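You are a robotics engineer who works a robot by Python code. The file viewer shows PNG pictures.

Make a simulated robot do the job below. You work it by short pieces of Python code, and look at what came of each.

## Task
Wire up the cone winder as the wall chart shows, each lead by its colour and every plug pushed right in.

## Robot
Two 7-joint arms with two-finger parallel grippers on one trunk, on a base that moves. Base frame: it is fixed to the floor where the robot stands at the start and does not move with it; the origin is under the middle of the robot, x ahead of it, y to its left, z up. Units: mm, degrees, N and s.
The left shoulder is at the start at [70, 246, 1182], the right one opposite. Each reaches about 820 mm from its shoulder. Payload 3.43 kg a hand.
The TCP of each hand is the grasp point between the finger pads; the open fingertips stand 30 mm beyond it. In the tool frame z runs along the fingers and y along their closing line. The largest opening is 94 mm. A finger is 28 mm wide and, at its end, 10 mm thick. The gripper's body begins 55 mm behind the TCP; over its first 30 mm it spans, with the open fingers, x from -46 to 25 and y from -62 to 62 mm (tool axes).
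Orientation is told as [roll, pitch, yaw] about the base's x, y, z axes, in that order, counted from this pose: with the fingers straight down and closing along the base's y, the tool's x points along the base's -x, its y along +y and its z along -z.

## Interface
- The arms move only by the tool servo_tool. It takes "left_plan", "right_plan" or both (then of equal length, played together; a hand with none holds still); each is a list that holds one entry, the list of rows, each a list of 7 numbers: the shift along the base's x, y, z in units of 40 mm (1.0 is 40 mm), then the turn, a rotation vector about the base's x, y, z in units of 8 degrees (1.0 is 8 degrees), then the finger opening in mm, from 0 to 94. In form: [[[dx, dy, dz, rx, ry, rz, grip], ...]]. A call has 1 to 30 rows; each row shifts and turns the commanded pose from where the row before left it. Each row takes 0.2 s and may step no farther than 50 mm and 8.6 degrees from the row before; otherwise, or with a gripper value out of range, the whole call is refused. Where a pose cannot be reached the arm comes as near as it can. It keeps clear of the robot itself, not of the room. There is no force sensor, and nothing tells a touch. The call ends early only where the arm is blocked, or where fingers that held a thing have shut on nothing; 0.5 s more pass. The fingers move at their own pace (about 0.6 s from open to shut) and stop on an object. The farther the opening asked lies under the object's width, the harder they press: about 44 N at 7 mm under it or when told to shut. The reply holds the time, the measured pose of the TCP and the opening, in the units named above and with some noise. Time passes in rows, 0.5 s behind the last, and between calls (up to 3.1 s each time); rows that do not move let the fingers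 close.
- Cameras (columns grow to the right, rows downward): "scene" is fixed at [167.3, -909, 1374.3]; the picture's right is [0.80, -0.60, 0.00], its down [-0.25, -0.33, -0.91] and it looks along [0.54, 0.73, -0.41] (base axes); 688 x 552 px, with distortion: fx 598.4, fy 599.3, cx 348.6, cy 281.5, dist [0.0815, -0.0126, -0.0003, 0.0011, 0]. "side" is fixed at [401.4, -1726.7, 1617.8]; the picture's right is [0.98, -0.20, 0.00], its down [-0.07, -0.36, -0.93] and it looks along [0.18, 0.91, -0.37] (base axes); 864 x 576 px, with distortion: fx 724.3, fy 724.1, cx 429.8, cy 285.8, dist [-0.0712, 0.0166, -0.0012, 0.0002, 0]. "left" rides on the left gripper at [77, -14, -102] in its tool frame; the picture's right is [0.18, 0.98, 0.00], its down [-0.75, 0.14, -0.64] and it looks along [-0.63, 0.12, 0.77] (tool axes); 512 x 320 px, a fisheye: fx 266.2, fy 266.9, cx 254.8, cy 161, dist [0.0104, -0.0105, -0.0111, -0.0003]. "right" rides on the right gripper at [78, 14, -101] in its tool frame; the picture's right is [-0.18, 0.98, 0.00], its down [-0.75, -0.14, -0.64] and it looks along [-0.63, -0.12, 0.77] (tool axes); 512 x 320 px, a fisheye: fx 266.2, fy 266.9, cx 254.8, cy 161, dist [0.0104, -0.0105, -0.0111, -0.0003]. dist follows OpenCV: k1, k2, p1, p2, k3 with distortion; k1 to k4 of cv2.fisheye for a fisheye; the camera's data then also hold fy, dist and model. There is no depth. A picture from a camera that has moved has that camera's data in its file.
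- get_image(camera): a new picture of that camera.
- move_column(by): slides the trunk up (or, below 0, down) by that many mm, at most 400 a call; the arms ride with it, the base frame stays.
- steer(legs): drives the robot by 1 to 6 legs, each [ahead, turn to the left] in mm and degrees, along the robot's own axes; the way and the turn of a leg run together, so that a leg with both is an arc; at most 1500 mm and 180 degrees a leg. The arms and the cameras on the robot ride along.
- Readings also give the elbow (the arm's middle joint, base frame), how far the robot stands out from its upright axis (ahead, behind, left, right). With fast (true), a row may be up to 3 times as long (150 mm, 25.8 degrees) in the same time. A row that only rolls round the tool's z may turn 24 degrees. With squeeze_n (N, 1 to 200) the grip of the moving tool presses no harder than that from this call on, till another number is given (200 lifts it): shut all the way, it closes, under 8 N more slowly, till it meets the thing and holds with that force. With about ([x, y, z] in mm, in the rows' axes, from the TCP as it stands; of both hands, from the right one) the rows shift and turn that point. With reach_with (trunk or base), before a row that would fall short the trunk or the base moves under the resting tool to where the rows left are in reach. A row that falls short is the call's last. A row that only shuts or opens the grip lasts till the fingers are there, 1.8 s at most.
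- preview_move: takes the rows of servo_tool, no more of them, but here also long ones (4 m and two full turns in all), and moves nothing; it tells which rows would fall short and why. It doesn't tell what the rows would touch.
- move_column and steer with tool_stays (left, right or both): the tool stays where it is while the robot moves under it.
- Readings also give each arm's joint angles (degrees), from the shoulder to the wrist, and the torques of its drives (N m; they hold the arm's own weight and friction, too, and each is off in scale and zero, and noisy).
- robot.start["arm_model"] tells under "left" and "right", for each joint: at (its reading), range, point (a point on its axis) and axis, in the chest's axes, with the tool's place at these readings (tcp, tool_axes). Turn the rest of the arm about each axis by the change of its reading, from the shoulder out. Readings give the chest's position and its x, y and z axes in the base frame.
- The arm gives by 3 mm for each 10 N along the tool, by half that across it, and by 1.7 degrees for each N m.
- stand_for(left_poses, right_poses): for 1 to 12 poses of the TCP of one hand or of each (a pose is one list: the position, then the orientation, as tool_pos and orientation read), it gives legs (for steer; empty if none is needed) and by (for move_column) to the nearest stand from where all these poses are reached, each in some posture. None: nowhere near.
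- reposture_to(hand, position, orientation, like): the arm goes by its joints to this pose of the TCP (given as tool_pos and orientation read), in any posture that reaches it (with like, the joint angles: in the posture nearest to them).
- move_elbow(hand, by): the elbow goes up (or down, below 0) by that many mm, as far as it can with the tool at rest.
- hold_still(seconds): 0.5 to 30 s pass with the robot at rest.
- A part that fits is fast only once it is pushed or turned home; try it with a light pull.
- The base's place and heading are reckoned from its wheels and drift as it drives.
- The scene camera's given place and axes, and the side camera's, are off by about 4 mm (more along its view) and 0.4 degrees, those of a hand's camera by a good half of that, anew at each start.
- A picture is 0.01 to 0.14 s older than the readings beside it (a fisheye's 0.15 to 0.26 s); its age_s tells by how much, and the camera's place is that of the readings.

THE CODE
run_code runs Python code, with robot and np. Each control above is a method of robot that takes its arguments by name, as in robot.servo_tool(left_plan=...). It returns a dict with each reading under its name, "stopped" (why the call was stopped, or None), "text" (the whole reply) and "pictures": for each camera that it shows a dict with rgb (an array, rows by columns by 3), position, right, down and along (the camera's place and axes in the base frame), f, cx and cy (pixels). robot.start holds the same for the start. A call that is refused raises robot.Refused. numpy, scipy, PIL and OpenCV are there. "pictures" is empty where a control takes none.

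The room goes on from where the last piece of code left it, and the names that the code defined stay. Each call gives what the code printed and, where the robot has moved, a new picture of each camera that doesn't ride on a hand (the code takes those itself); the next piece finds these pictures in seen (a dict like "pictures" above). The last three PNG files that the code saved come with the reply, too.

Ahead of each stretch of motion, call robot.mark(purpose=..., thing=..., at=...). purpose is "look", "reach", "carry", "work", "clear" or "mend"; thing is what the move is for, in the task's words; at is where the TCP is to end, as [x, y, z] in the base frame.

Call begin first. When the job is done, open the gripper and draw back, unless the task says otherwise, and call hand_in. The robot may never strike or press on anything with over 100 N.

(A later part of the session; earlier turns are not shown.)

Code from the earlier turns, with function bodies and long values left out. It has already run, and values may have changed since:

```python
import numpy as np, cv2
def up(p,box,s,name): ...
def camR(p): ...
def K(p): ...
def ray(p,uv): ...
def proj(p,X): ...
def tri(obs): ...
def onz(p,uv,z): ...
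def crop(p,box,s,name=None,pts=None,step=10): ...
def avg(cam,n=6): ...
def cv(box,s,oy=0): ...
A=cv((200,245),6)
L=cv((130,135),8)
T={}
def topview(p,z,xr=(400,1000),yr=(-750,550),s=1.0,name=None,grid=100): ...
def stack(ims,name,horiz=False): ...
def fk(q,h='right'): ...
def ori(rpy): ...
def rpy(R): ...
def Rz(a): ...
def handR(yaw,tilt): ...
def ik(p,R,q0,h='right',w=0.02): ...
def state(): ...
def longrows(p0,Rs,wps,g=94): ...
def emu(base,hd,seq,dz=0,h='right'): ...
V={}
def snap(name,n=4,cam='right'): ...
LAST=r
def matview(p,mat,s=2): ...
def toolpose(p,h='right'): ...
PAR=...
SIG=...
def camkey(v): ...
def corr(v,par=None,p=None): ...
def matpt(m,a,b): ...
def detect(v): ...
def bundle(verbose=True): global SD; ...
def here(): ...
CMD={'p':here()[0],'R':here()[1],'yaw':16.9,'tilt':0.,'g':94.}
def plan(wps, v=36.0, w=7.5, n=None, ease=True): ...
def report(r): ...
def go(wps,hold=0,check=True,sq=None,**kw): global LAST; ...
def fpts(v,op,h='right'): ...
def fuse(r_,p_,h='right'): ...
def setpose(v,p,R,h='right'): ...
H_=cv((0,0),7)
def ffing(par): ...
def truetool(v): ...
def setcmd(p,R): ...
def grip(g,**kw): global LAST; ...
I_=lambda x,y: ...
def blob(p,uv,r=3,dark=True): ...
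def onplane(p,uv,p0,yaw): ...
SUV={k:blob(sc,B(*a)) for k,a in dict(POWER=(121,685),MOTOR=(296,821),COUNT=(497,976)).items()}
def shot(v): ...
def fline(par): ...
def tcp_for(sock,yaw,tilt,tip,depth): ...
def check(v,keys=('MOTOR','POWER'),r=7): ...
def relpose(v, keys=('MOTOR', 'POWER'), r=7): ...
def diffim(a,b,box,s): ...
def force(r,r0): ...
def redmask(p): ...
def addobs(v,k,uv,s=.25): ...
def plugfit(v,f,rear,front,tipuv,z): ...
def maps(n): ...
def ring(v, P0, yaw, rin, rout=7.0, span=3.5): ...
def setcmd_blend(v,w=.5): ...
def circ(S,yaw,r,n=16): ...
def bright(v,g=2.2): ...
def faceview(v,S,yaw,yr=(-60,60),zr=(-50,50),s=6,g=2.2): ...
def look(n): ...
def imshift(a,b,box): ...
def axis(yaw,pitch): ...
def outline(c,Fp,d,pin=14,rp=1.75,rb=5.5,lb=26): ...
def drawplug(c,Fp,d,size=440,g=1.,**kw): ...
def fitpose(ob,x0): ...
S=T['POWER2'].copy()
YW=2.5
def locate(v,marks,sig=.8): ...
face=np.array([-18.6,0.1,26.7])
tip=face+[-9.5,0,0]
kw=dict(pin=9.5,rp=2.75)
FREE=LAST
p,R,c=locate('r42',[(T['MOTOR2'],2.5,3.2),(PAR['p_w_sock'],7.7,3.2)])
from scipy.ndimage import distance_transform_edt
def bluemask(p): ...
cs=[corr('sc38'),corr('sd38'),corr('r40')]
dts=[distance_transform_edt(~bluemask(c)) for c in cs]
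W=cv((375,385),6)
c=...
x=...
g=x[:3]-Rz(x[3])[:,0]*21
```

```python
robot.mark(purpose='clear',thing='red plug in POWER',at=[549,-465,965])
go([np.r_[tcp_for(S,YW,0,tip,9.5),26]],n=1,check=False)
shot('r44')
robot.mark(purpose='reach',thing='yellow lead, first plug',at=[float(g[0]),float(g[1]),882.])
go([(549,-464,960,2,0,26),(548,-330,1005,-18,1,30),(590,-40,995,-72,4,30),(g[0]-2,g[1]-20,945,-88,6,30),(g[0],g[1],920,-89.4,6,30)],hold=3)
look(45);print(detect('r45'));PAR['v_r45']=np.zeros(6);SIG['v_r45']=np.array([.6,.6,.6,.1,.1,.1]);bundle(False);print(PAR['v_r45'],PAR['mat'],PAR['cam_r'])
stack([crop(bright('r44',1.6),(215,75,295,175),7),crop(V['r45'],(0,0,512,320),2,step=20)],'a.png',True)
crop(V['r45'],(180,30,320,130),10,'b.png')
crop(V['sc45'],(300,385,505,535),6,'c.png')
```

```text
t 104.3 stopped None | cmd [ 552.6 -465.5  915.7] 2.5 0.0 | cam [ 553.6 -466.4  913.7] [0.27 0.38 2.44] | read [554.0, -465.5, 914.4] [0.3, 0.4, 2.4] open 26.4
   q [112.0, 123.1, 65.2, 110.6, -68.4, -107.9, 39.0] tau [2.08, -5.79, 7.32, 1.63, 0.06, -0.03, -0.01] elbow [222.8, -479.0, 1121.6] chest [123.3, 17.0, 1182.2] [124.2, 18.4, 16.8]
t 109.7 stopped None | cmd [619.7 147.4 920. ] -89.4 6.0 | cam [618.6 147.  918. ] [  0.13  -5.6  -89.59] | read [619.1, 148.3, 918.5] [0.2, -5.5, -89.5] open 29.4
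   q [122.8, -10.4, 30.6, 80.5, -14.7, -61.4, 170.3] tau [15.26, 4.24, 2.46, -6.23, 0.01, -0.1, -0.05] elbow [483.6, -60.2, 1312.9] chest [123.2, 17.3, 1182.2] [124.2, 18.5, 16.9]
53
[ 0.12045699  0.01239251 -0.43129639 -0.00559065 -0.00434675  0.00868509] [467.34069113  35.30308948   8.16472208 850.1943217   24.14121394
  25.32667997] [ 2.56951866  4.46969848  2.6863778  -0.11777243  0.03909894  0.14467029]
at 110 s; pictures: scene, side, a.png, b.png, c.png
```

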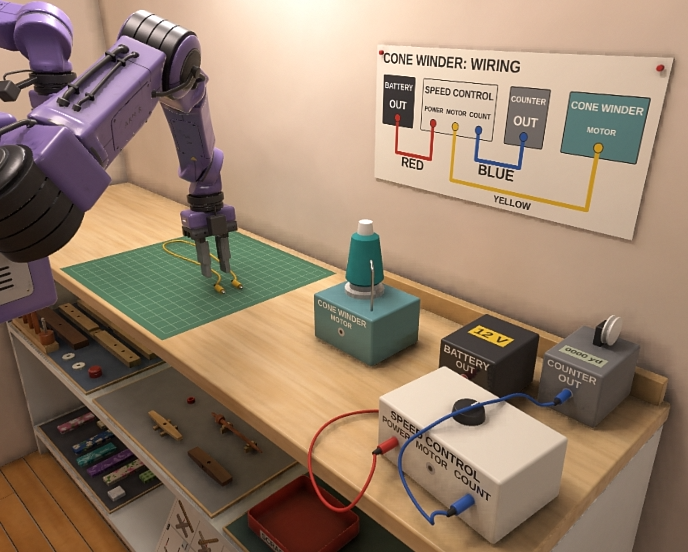

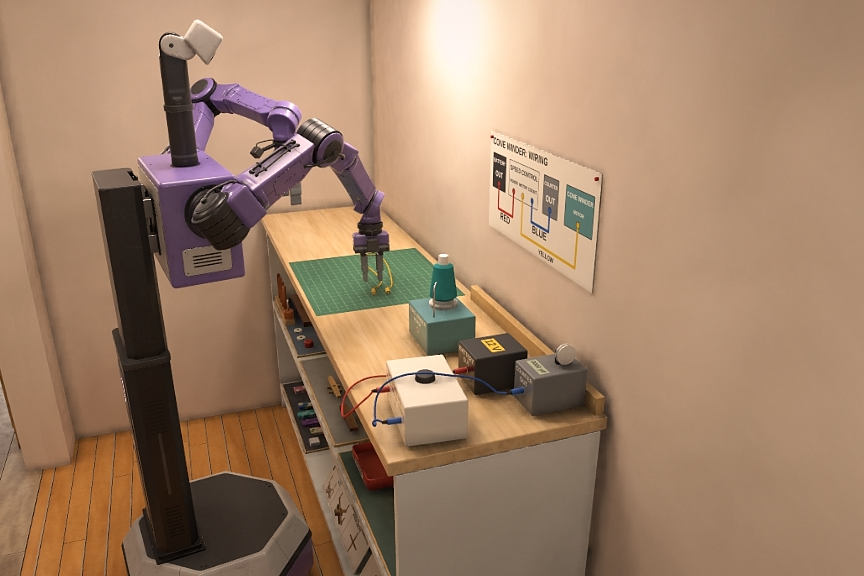

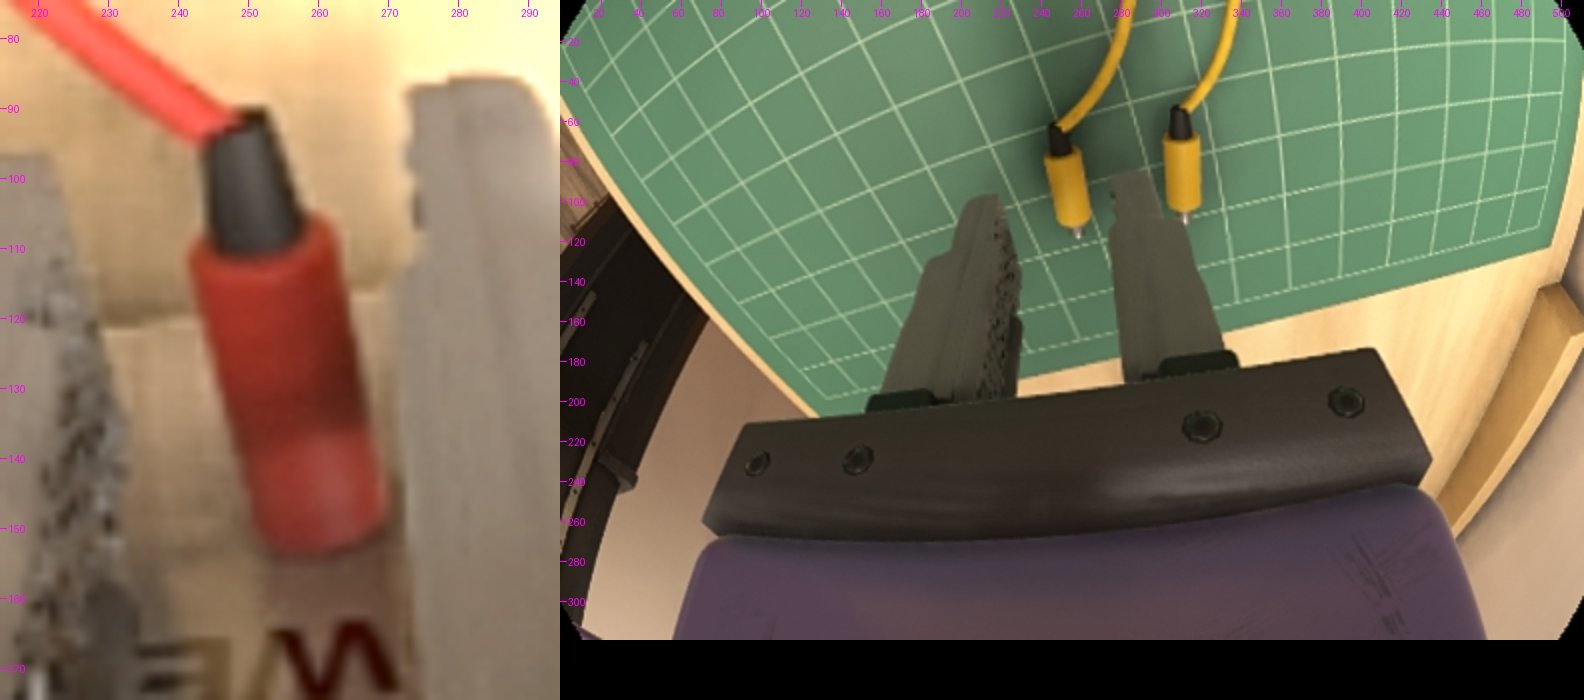

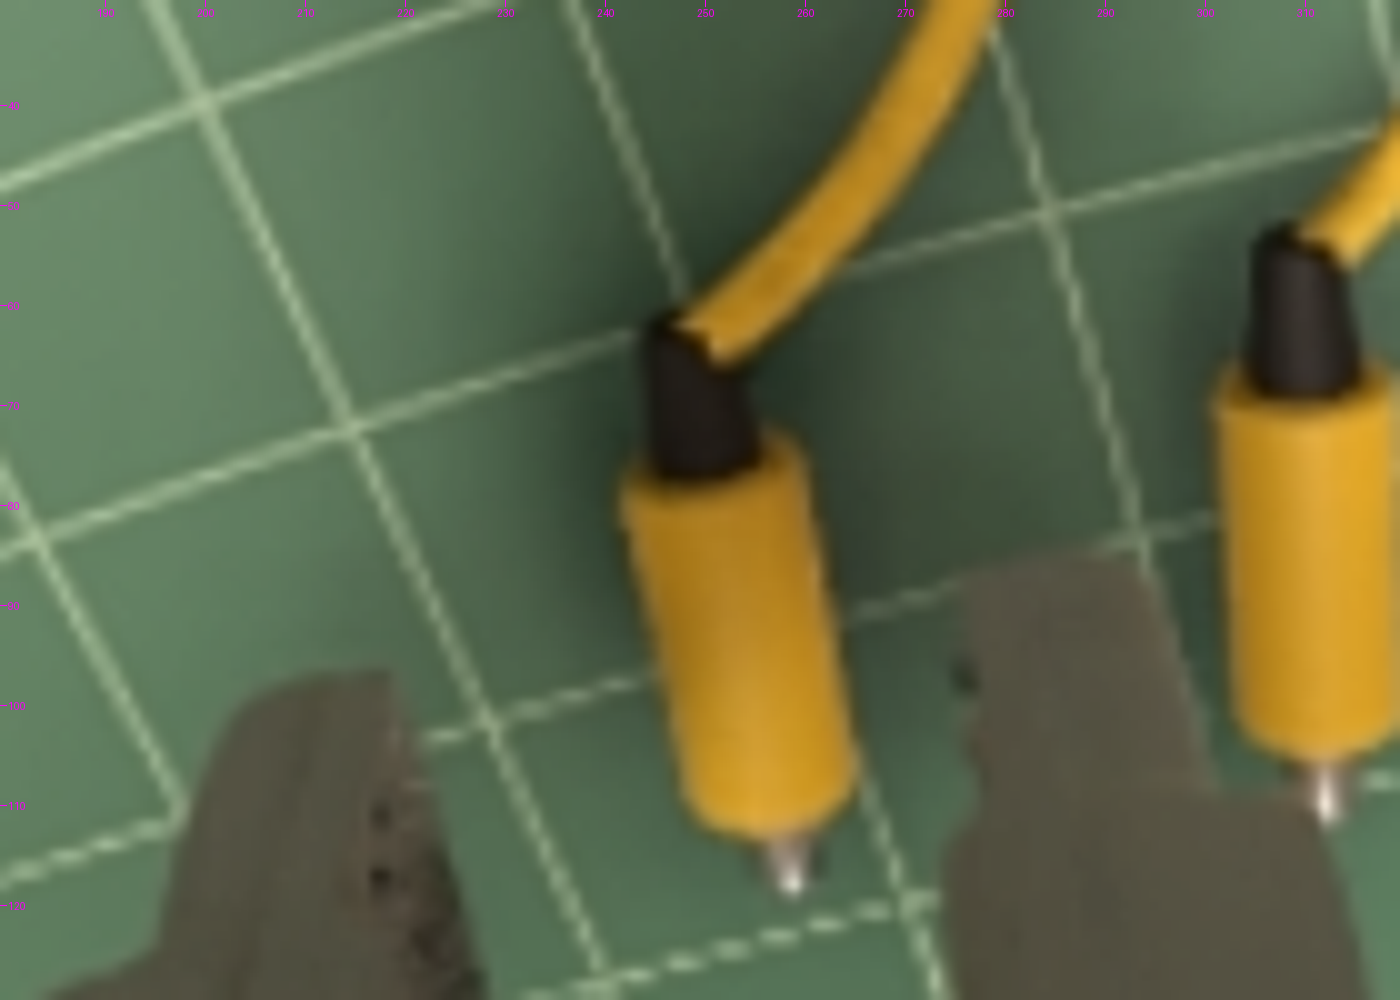

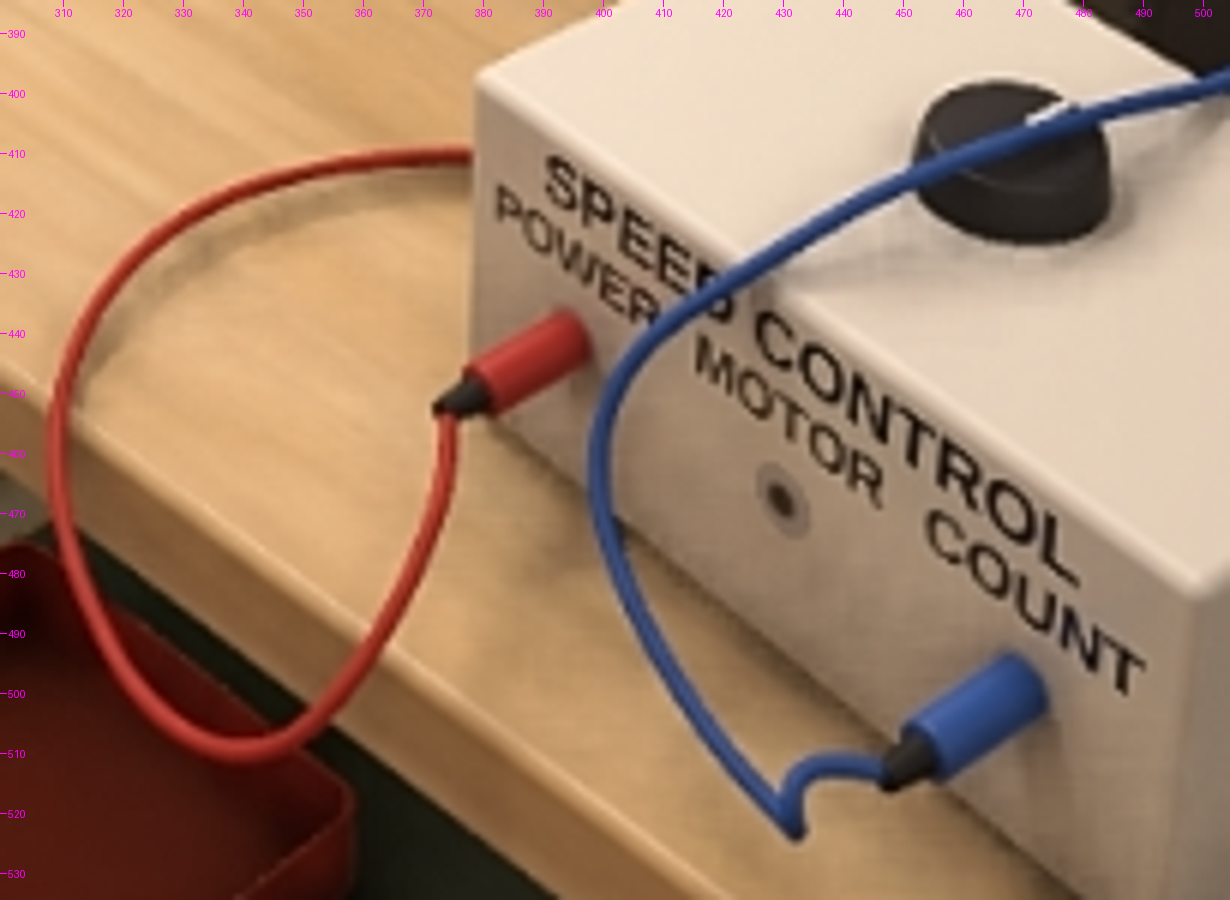

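```python
G=cv((180,30),10)
Ff,yw,tp=plugfit('r45',G,((621,497),(803,457)),((685,803),(859,772)),(795,908),PAR['mat'][3]+6)
print(truetool('r45')[0],rpy(truetool('r45')[1]))
u,q=ring('sc45',T['MOTOR2'],2,3.2,7.7);u0,q0=ring('sc0',PAR['p_MOTOR'],2,3.2,7.7);ZS=PAR['p_MOTOR'][2]
def atz(c,u,z): o,d=ray(c,u);return o+d*(z-o[2])/d[2]
b=blob(V['sc45'],SUV['MOTOR']);print(np.subtract(u,u0),np.subtract(b,SUV['MOTOR']))
T['MOTOR3']=atz(corr('sc45'),b,ZS);print(T['MOTOR3'],PAR['p_MOTOR'])
imshift('sc0','sc45',(380,412,398,428));imshift('sc0','sc45',(478,485,492,503))
c=corr('sc45');Q=Rz(1.7)
stack([drawplug(c,T['MOTOR3']+Q[:,1]*60,Q[:,0],500,1.3,**kw),drawplug(c,T['MOTOR3']-Q[:,1]*60,Q[:,0],500,1.3),drawplug(corr('r45'),Ff,axis(yw,0),500,1.3,pin=9.5,rp=2.75,rb=6)],'a.png',True)
```

```text
dia 12.2 [620.   150.75 856.2 ]
dia 12.6 [619.7 125.7 856.2]
len 25.1 pin 10.8 yaw -90.7 -90.6
[619.04832127 148.02044855 918.55549096] [  0.14476741  -5.55809636 -89.51026612]
[ 1.07288944 -0.77658374] [ 0.94510605 -0.87517235]
[ 574.80939622 -523.53104291  889.22825788] [ 572.8565893  -523.92481792  889.22825788]
sc0 -> sc45 px 1.0999999999999996 -0.9000000000000004 q 0.95
sc0 -> sc45 px 0.9000000000000004 -0.7999999999999998 q 0.98
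at 110 s; pictures: a.png
```

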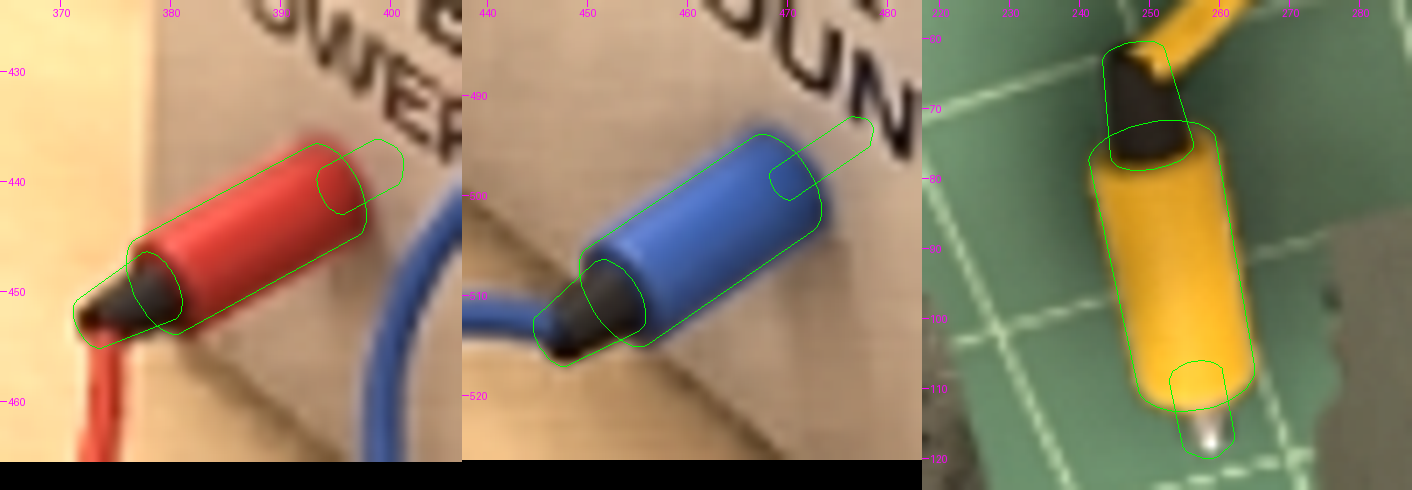

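```python
setcmd(*truetool('r45'))
Ff=np.array([619.7,125.3,856.2]);yw=-90.6;g=Ff-Rz(yw)[:,0]*21
robot.mark(purpose='reach',thing='yellow lead, first plug',at=[float(g[0]),float(g[1]),882.])
go([(g[0],g[1],881.9,yw,6,30)],v=16)
grip(0)
look(46);print(detect('r46'));PAR['v_r46']=np.zeros(6);SIG['v_r46']=np.array([.6,.6,.6,.1,.1,.1]);bundle(False)
p,R=truetool('r46');face=R.T@(Ff-p);print(p,rpy(R),'face in tool',face,R.T@axis(yw,0),PAR['mat'][3])
ky=dict(pin=10.5,rp=2.6,rb=6)
stack([drawplug(corr('r46'),Ff,axis(yw,0),800,1.8,**ky),drawplug(corr('sc46'),Ff,axis(yw,0),600,1.2,**ky)],'a.png',True)
```

```text
t 111.3 stopped None | cmd [619.9 146.3 881.9] -90.6 6.0 | cam [621.7 145.4 882.1] [ -0.11  -6.21 -90.66] | read [623.2, 147.6, 882.4] [0.0, -6.1, -90.4] open 29.4
   q [117.8, -12.5, 27.8, 77.2, -15.2, -59.0, 169.9] tau [15.64, 3.97, 2.2, -5.87, 0.04, -0.14, -0.07] elbow [486.9, -48.0, 1287.9] chest [123.1, 17.2, 1182.2] [124.2, 18.5, 16.9]
t 111.8 stopped None | cmd [619.9 146.3 881.9] -90.6 6.0 | cam [623.  145.7 882.7] [ -0.16  -6.19 -90.54] | read [621.5, 147.1, 882.9] [-0.1, -6.1, -90.4] open 10.7
   q [117.9, -12.5, 27.8, 77.2, -15.1, -59.1, 169.9] tau [16.59, 3.73, 2.17, -5.6, -0.02, -0.06, -0.03] elbow [487.5, -46.7, 1288.5] chest [123.1, 17.2, 1182.2] [124.2, 18.5, 16.9]
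47
[622.59531249 146.45968558 882.69751282] [-6.62470537e-02 -6.16641712e+00 -9.04949456e+01] face in tool [-18.21506504  -2.67932751  28.62282173] [-0.99421242 -0.00170934  0.1074185 ] 850.2946636230369
at 112 s; pictures: scene, side, a.png
```

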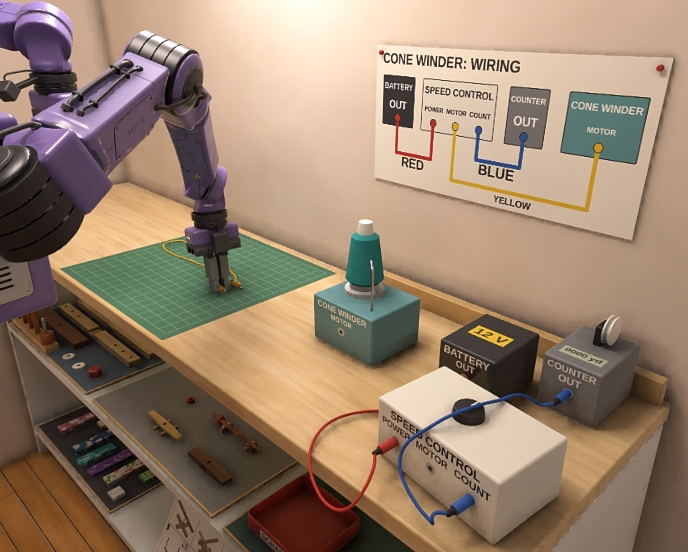

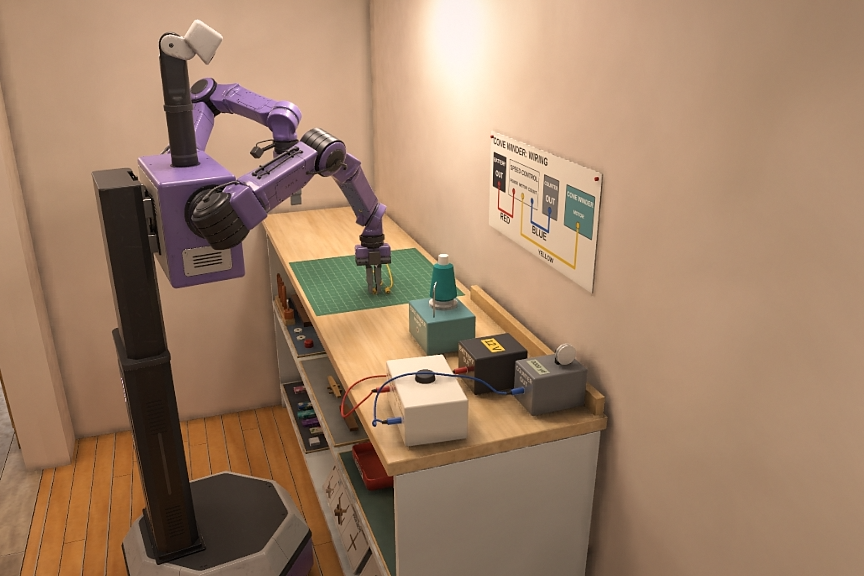

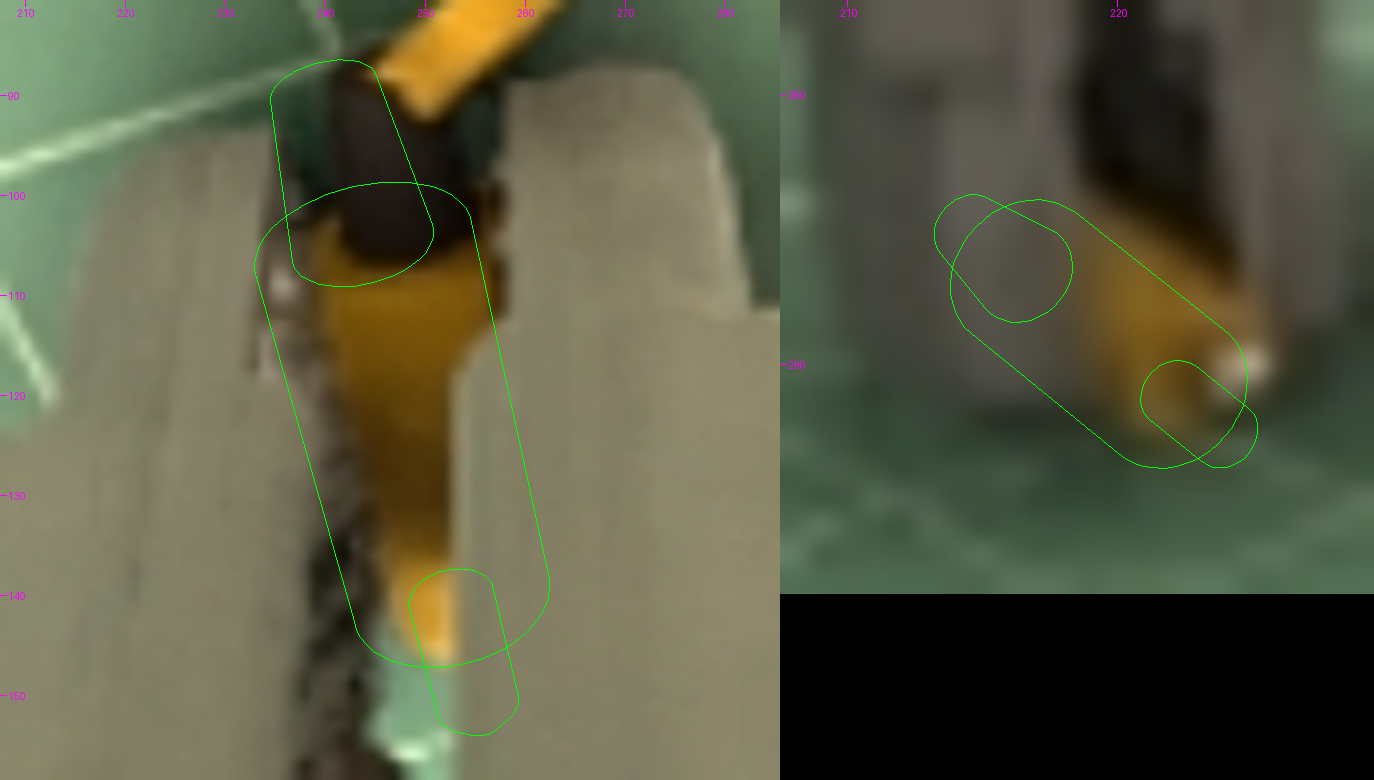

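```python
setcmd(p,R);TL=6.1
face=np.array([-18.2,0.1,28.5]);tip=face+10.5*np.array([-np.cos(np.radians(TL)),0,np.sin(np.radians(TL))]);S=T['MOTOR3'].copy();YW=1.8
print(tcp_for(S,YW,TL,tip,-6))
robot.mark(purpose='carry',thing='yellow lead, first plug, to MOTOR on the speed control',at=[float(x) for x in tcp_for(S,YW,TL,tip,-6)[:3].round()])
go([(615,125,930,-86,TL,0),(580,-80,955,-55,TL,0),(550,-320,955,-14,TL,0),(534,-455,942,YW,TL,0)],v=32,hold=3)
look(47)
p,R,c=locate('r47',[(S,YW,3.2),(PAR['p_w_sock'],7.7,3.2)])
crop(V['r47'],(0,0,512,320),3,'b.png',step=20,pts=proj(c,[S]))
stack([drawplug(c,p+R@face,axis(YW,0),640,1.5,**ky),drawplug(corr('sd47'),p+R@face,axis(YW,0),640,1.2,**ky)],'a.png',True)
```

```text
[ 537.20562658 -524.81283835  915.63288319    1.8           6.1       ]
t 117.3 stopped None | cmd [ 534. -455.  942.] 1.8 6.1 | cam [ 535.8 -456.   942.6] [-0.16 -6.09  1.73] | read [533.5, -454.7, 942.7] [-0.2, -5.9, 1.8] open 10.7
   q [169.5, 30.8, -58.7, 120.2, 2.8, -27.6, -37.7] tau [5.56, -11.06, 0.55, -4.76, 0.1, 0.03, 0.01] elbow [368.8, -344.5, 1411.6] chest [122.3, 16.9, 1183.3] [124.2, 18.5, 16.9]
pred [172.3 147. ] seen [171.3 148.4] 0.82
pred [478.2 181.5] seen [478.5 182.6] 0.97
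shift [-0.11  0.46 -1.26]
at 117 s; pictures: scene, side, b.png, a.png
```

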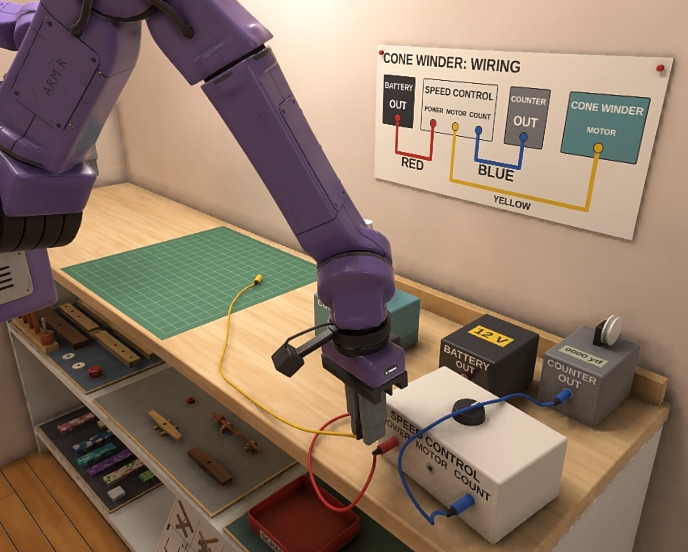

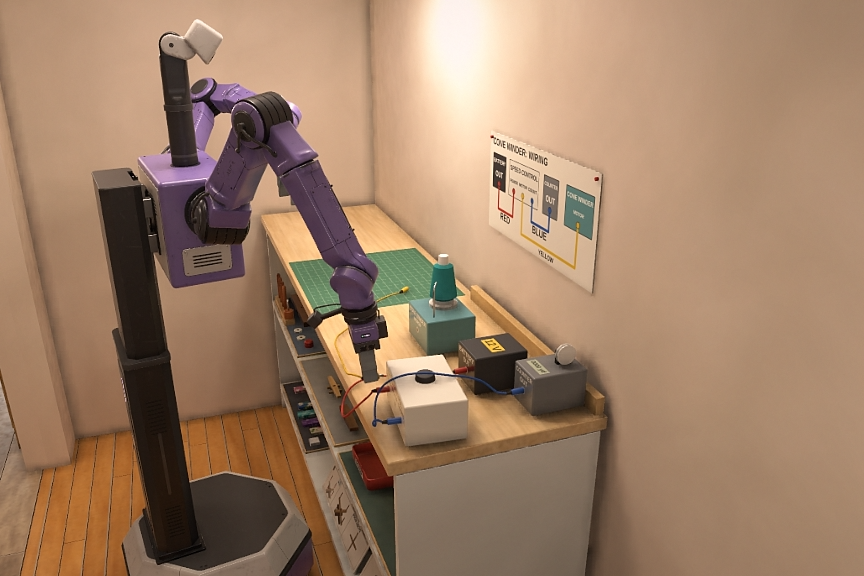

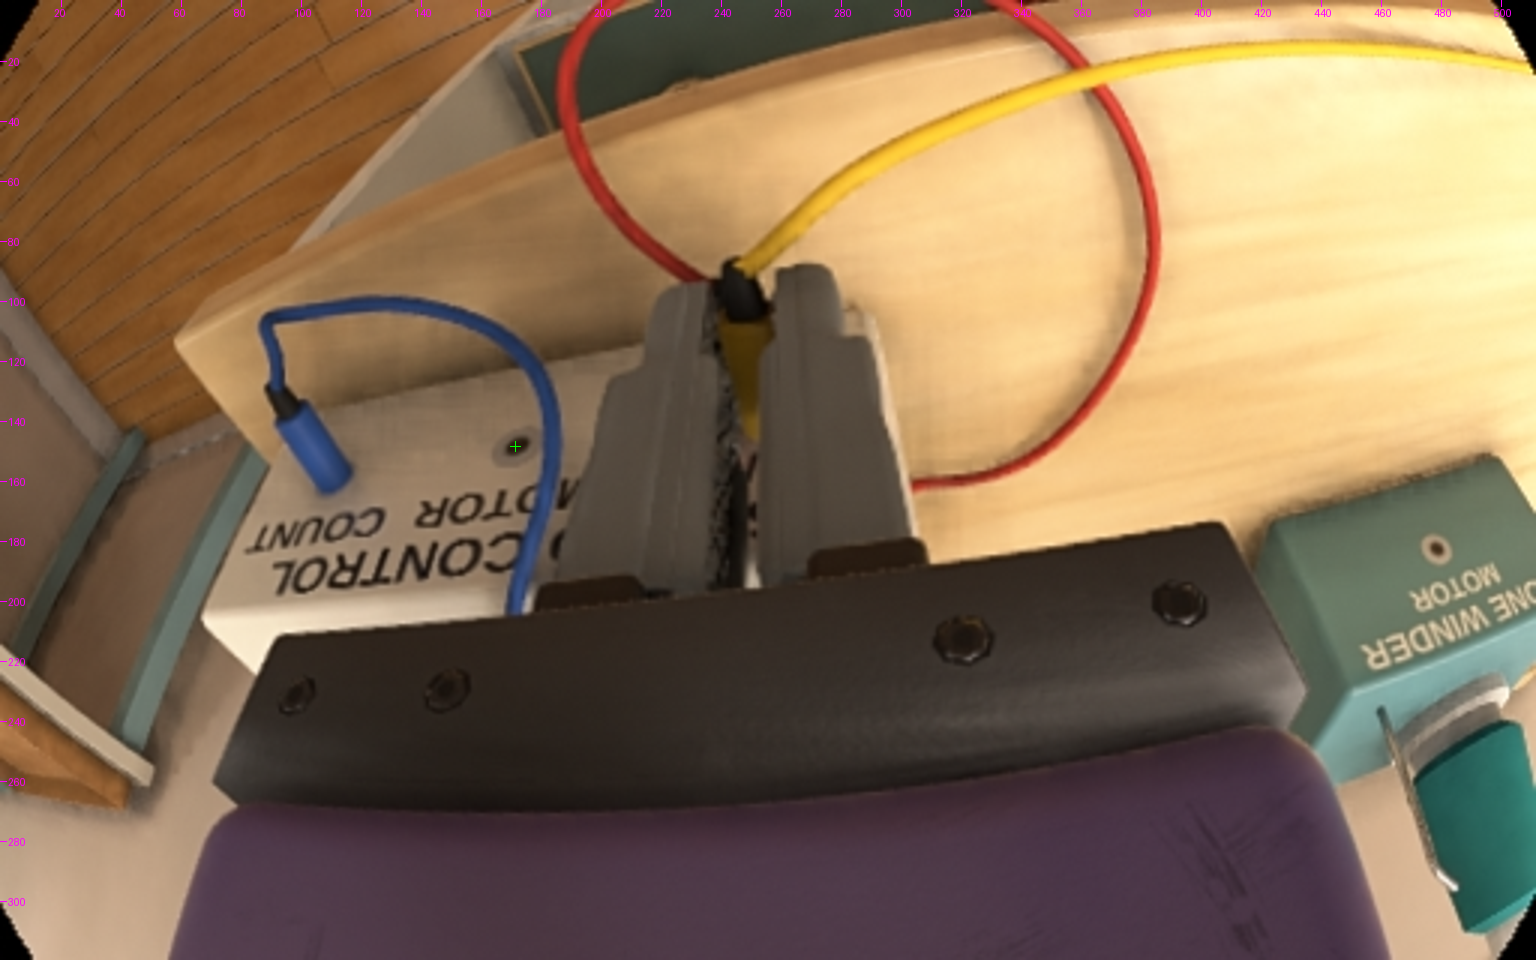

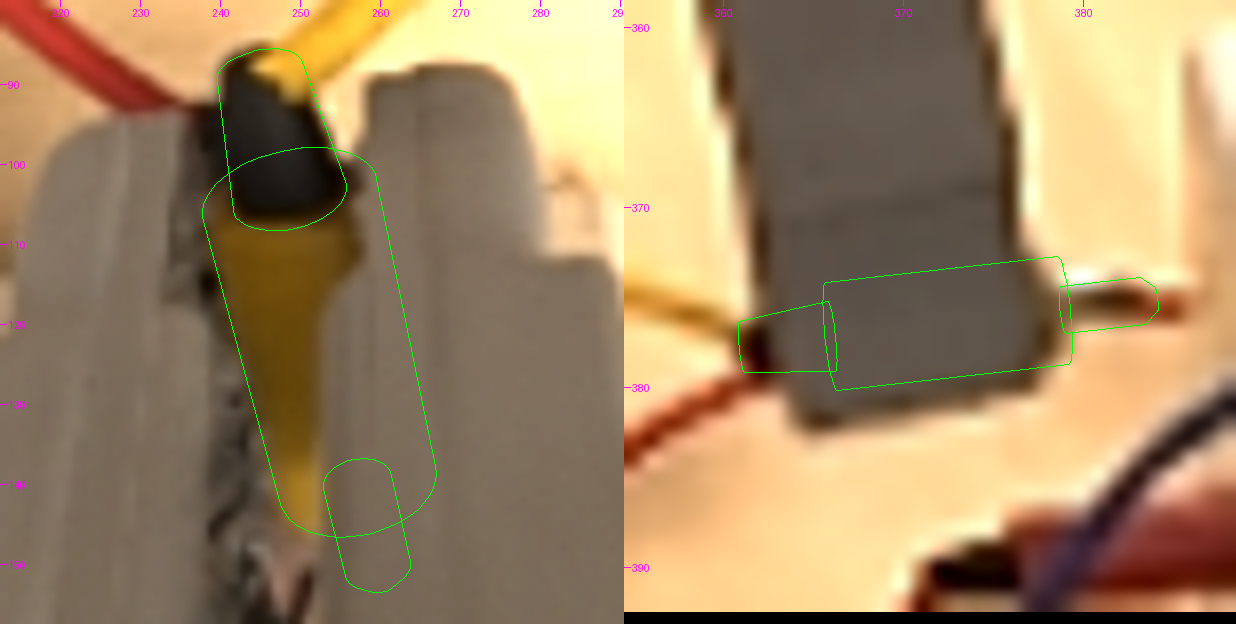

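```python
setcmd(p,R);FREE=LAST
a=tcp_for(S,YW,TL,tip,-6)
go([(536,-479,935,YW,TL,0),(537,-491,926,YW,TL,0),(537,-510,917,YW,TL,0),np.r_[a,0]],v=10,hold=3);force(LAST,FREE)
look(48);p,R=truetool('r48');print('tip rel',Rz(YW).T@(p+R@tip-S));c=corr('r48')
crop(V['r48'],(0,0,512,320),3,'b.png',step=20,pts=proj(c,[S,PAR['p_w_sock']]))
stack([drawplug(c,p+R@face,axis(YW,0),640,1.5,**ky),crop(bright('sd48',1.2),(365,388,400,423),20,pts=proj(corr('sd48'),[S,p+R@tip,p+R@face]))],'a.png',True)
stack([faceview('sc45',S,YW,yr=(-110,110),g=1.3),faceview(c,S,YW,yr=(-110,110),g=1.3)],'c.png')
```

```text
t 120.0 stopped None | cmd [ 537.2 -524.8  915.6] 1.8 6.1 | cam [ 538.  -526.3  914.8] [ 0.26 -6.31  1.71] | read [536.5, -525.5, 915.2] [0.3, -6.3, 1.8] open 10.6
   q [160.0, 38.4, -62.6, 106.2, 23.6, -33.0, -58.5] tau [5.39, -13.68, -0.47, -4.99, 0.01, 0.1, -0.02] elbow [399.8, -365.8, 1374.4] chest [122.2, 18.6, 1181.5] [124.2, 18.5, 16.9]
force by hand (along, left, up) [-1.8 -0.8  4.9]
tip rel [-6.4045112  -0.82842703 -0.34808837]
at 120 s; pictures: scene, side, b.png, a.png, c.png
```

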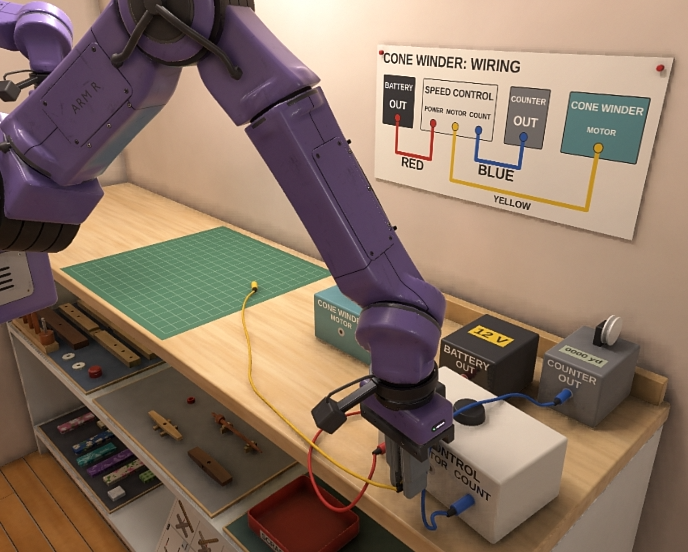

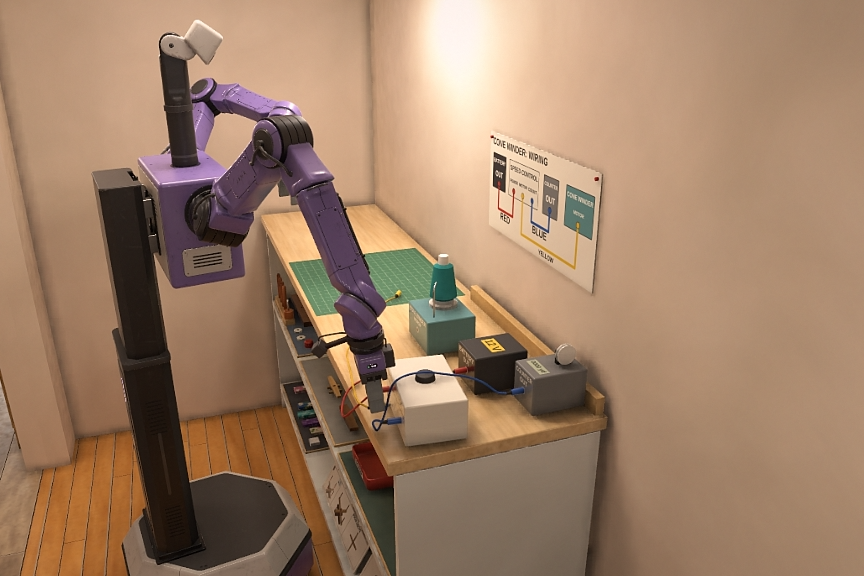

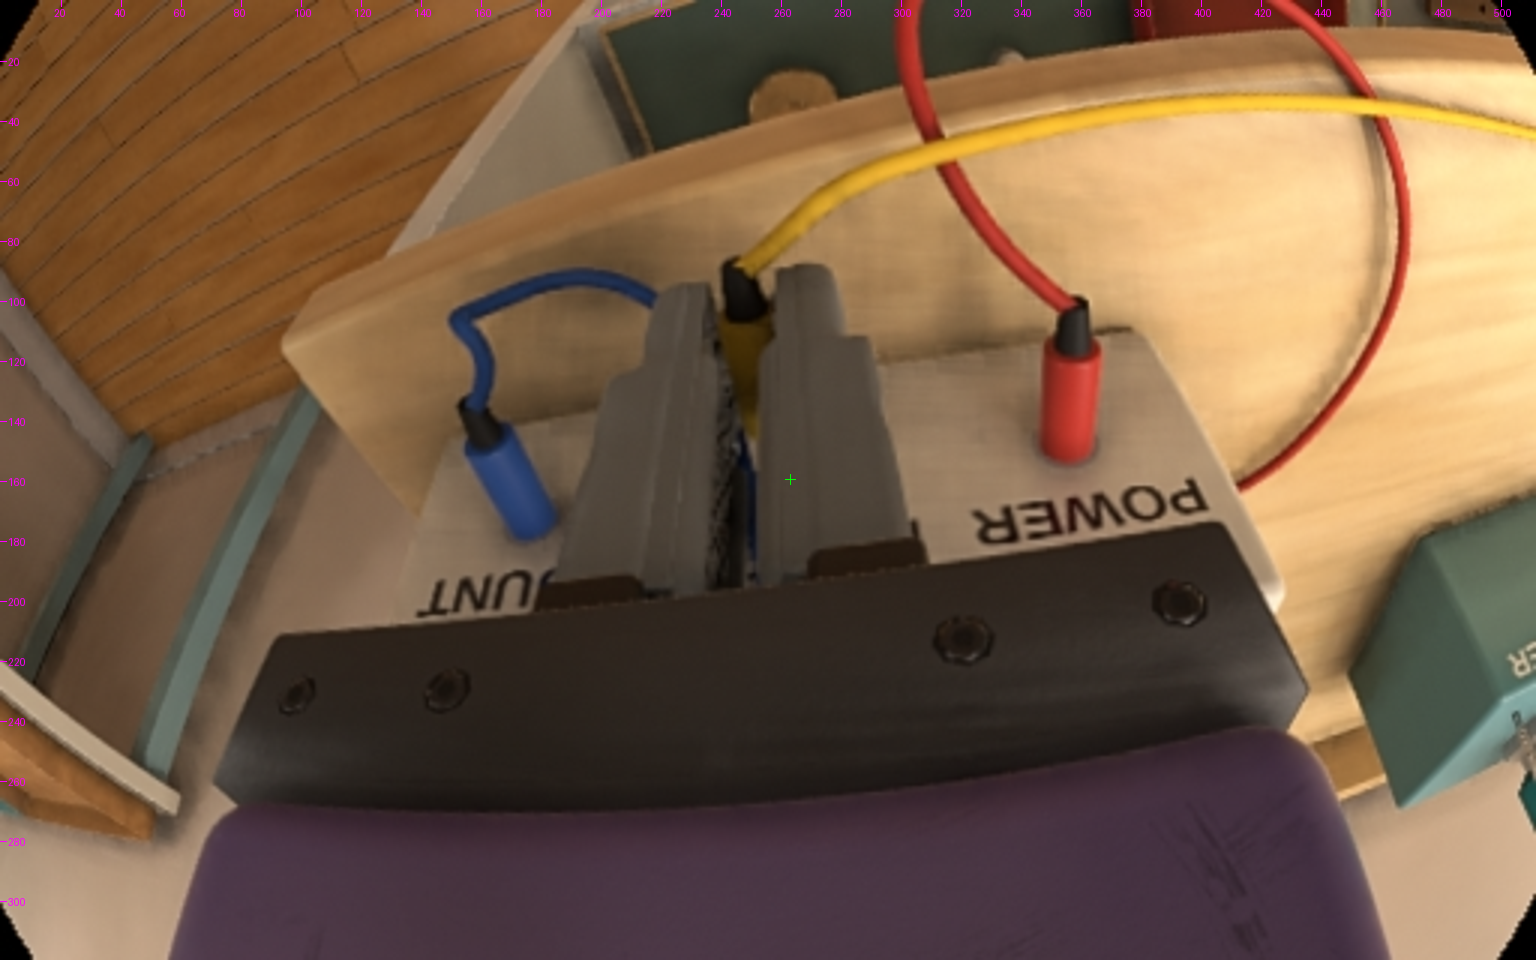

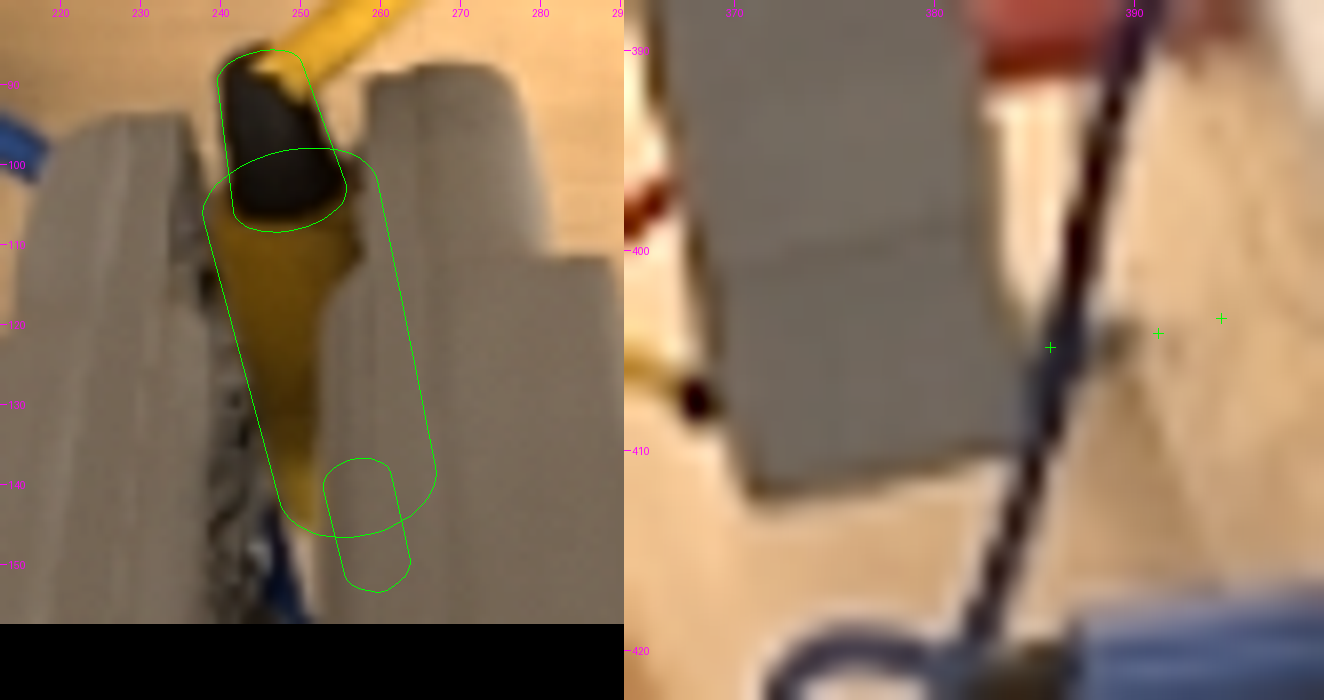

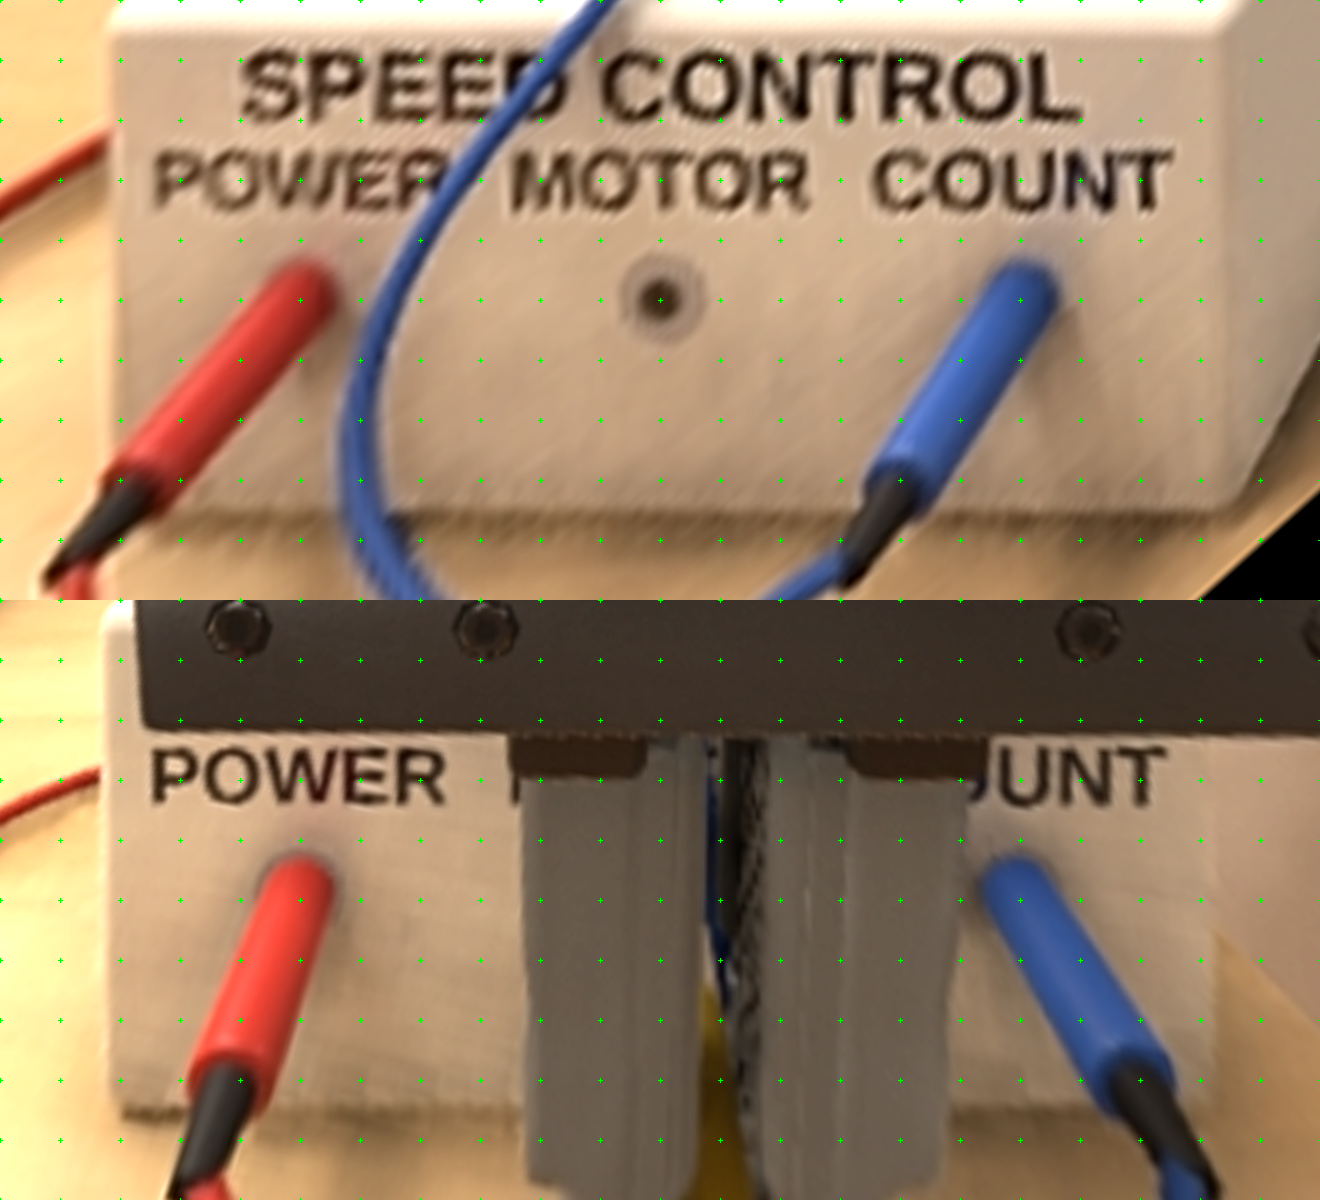

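```python
setcmd(p+np.array([-.3,-.5,-.3]),R);FREE=LAST
robot.mark(purpose='work',thing='yellow plug into MOTOR on the speed control',at=[float(x) for x in tcp_for(S,YW,TL,tip,10.5)[:3].round()])
go([np.r_[tcp_for(S,YW,TL,tip,-3),0],np.r_[tcp_for(S,YW,TL,tip,8),0]],v=2.6,hold=2);force(LAST,FREE)
look(49);p,R=truetool('r49');print('tip rel',Rz(YW).T@(p+R@tip-S));c=corr('r49');imshift('sc48','sc49',(540,425,575,500))
stack([crop(bright('r49',1.6),(140,70,300,200),5),crop(bright('sd49',1.2),(372,388,407,423),18,pts=proj(corr('sd48'),[S,p+R@tip,p+R@face]))],'a.png',True)
stack([faceview(c,S,YW,yr=(-110,110),g=1.3),crop(bright('sc49',1.4),(395,440,485,535),7)],'c.png')
```

```text
t 122.1 stopped None | cmd [ 551.2 -524.4  915.6] 1.8 6.1 | cam [ 550.  -523.4  915.5] [-0.32 -5.81  1.55] | read [548.9, -522.4, 914.4] [-0.2, -5.7, 1.6] open 10.6
   q [157.1, 37.9, -59.8, 104.8, 23.7, -33.7, -55.7] tau [8.3, -14.05, 1.86, -5.89, 0.61, 0.4, -0.1] elbow [411.0, -356.2, 1370.6] chest [122.0, 16.4, 1181.8] [124.2, 18.4, 16.8]
force by hand (along, left, up) [5.8 1.9 0.1]
tip rel [ 5.8776853   1.10027333 -0.82101509]
sc48 -> sc49 px -0.5 0.0 q 1.0
at 122 s; pictures: scene, side, a.png, c.png
```

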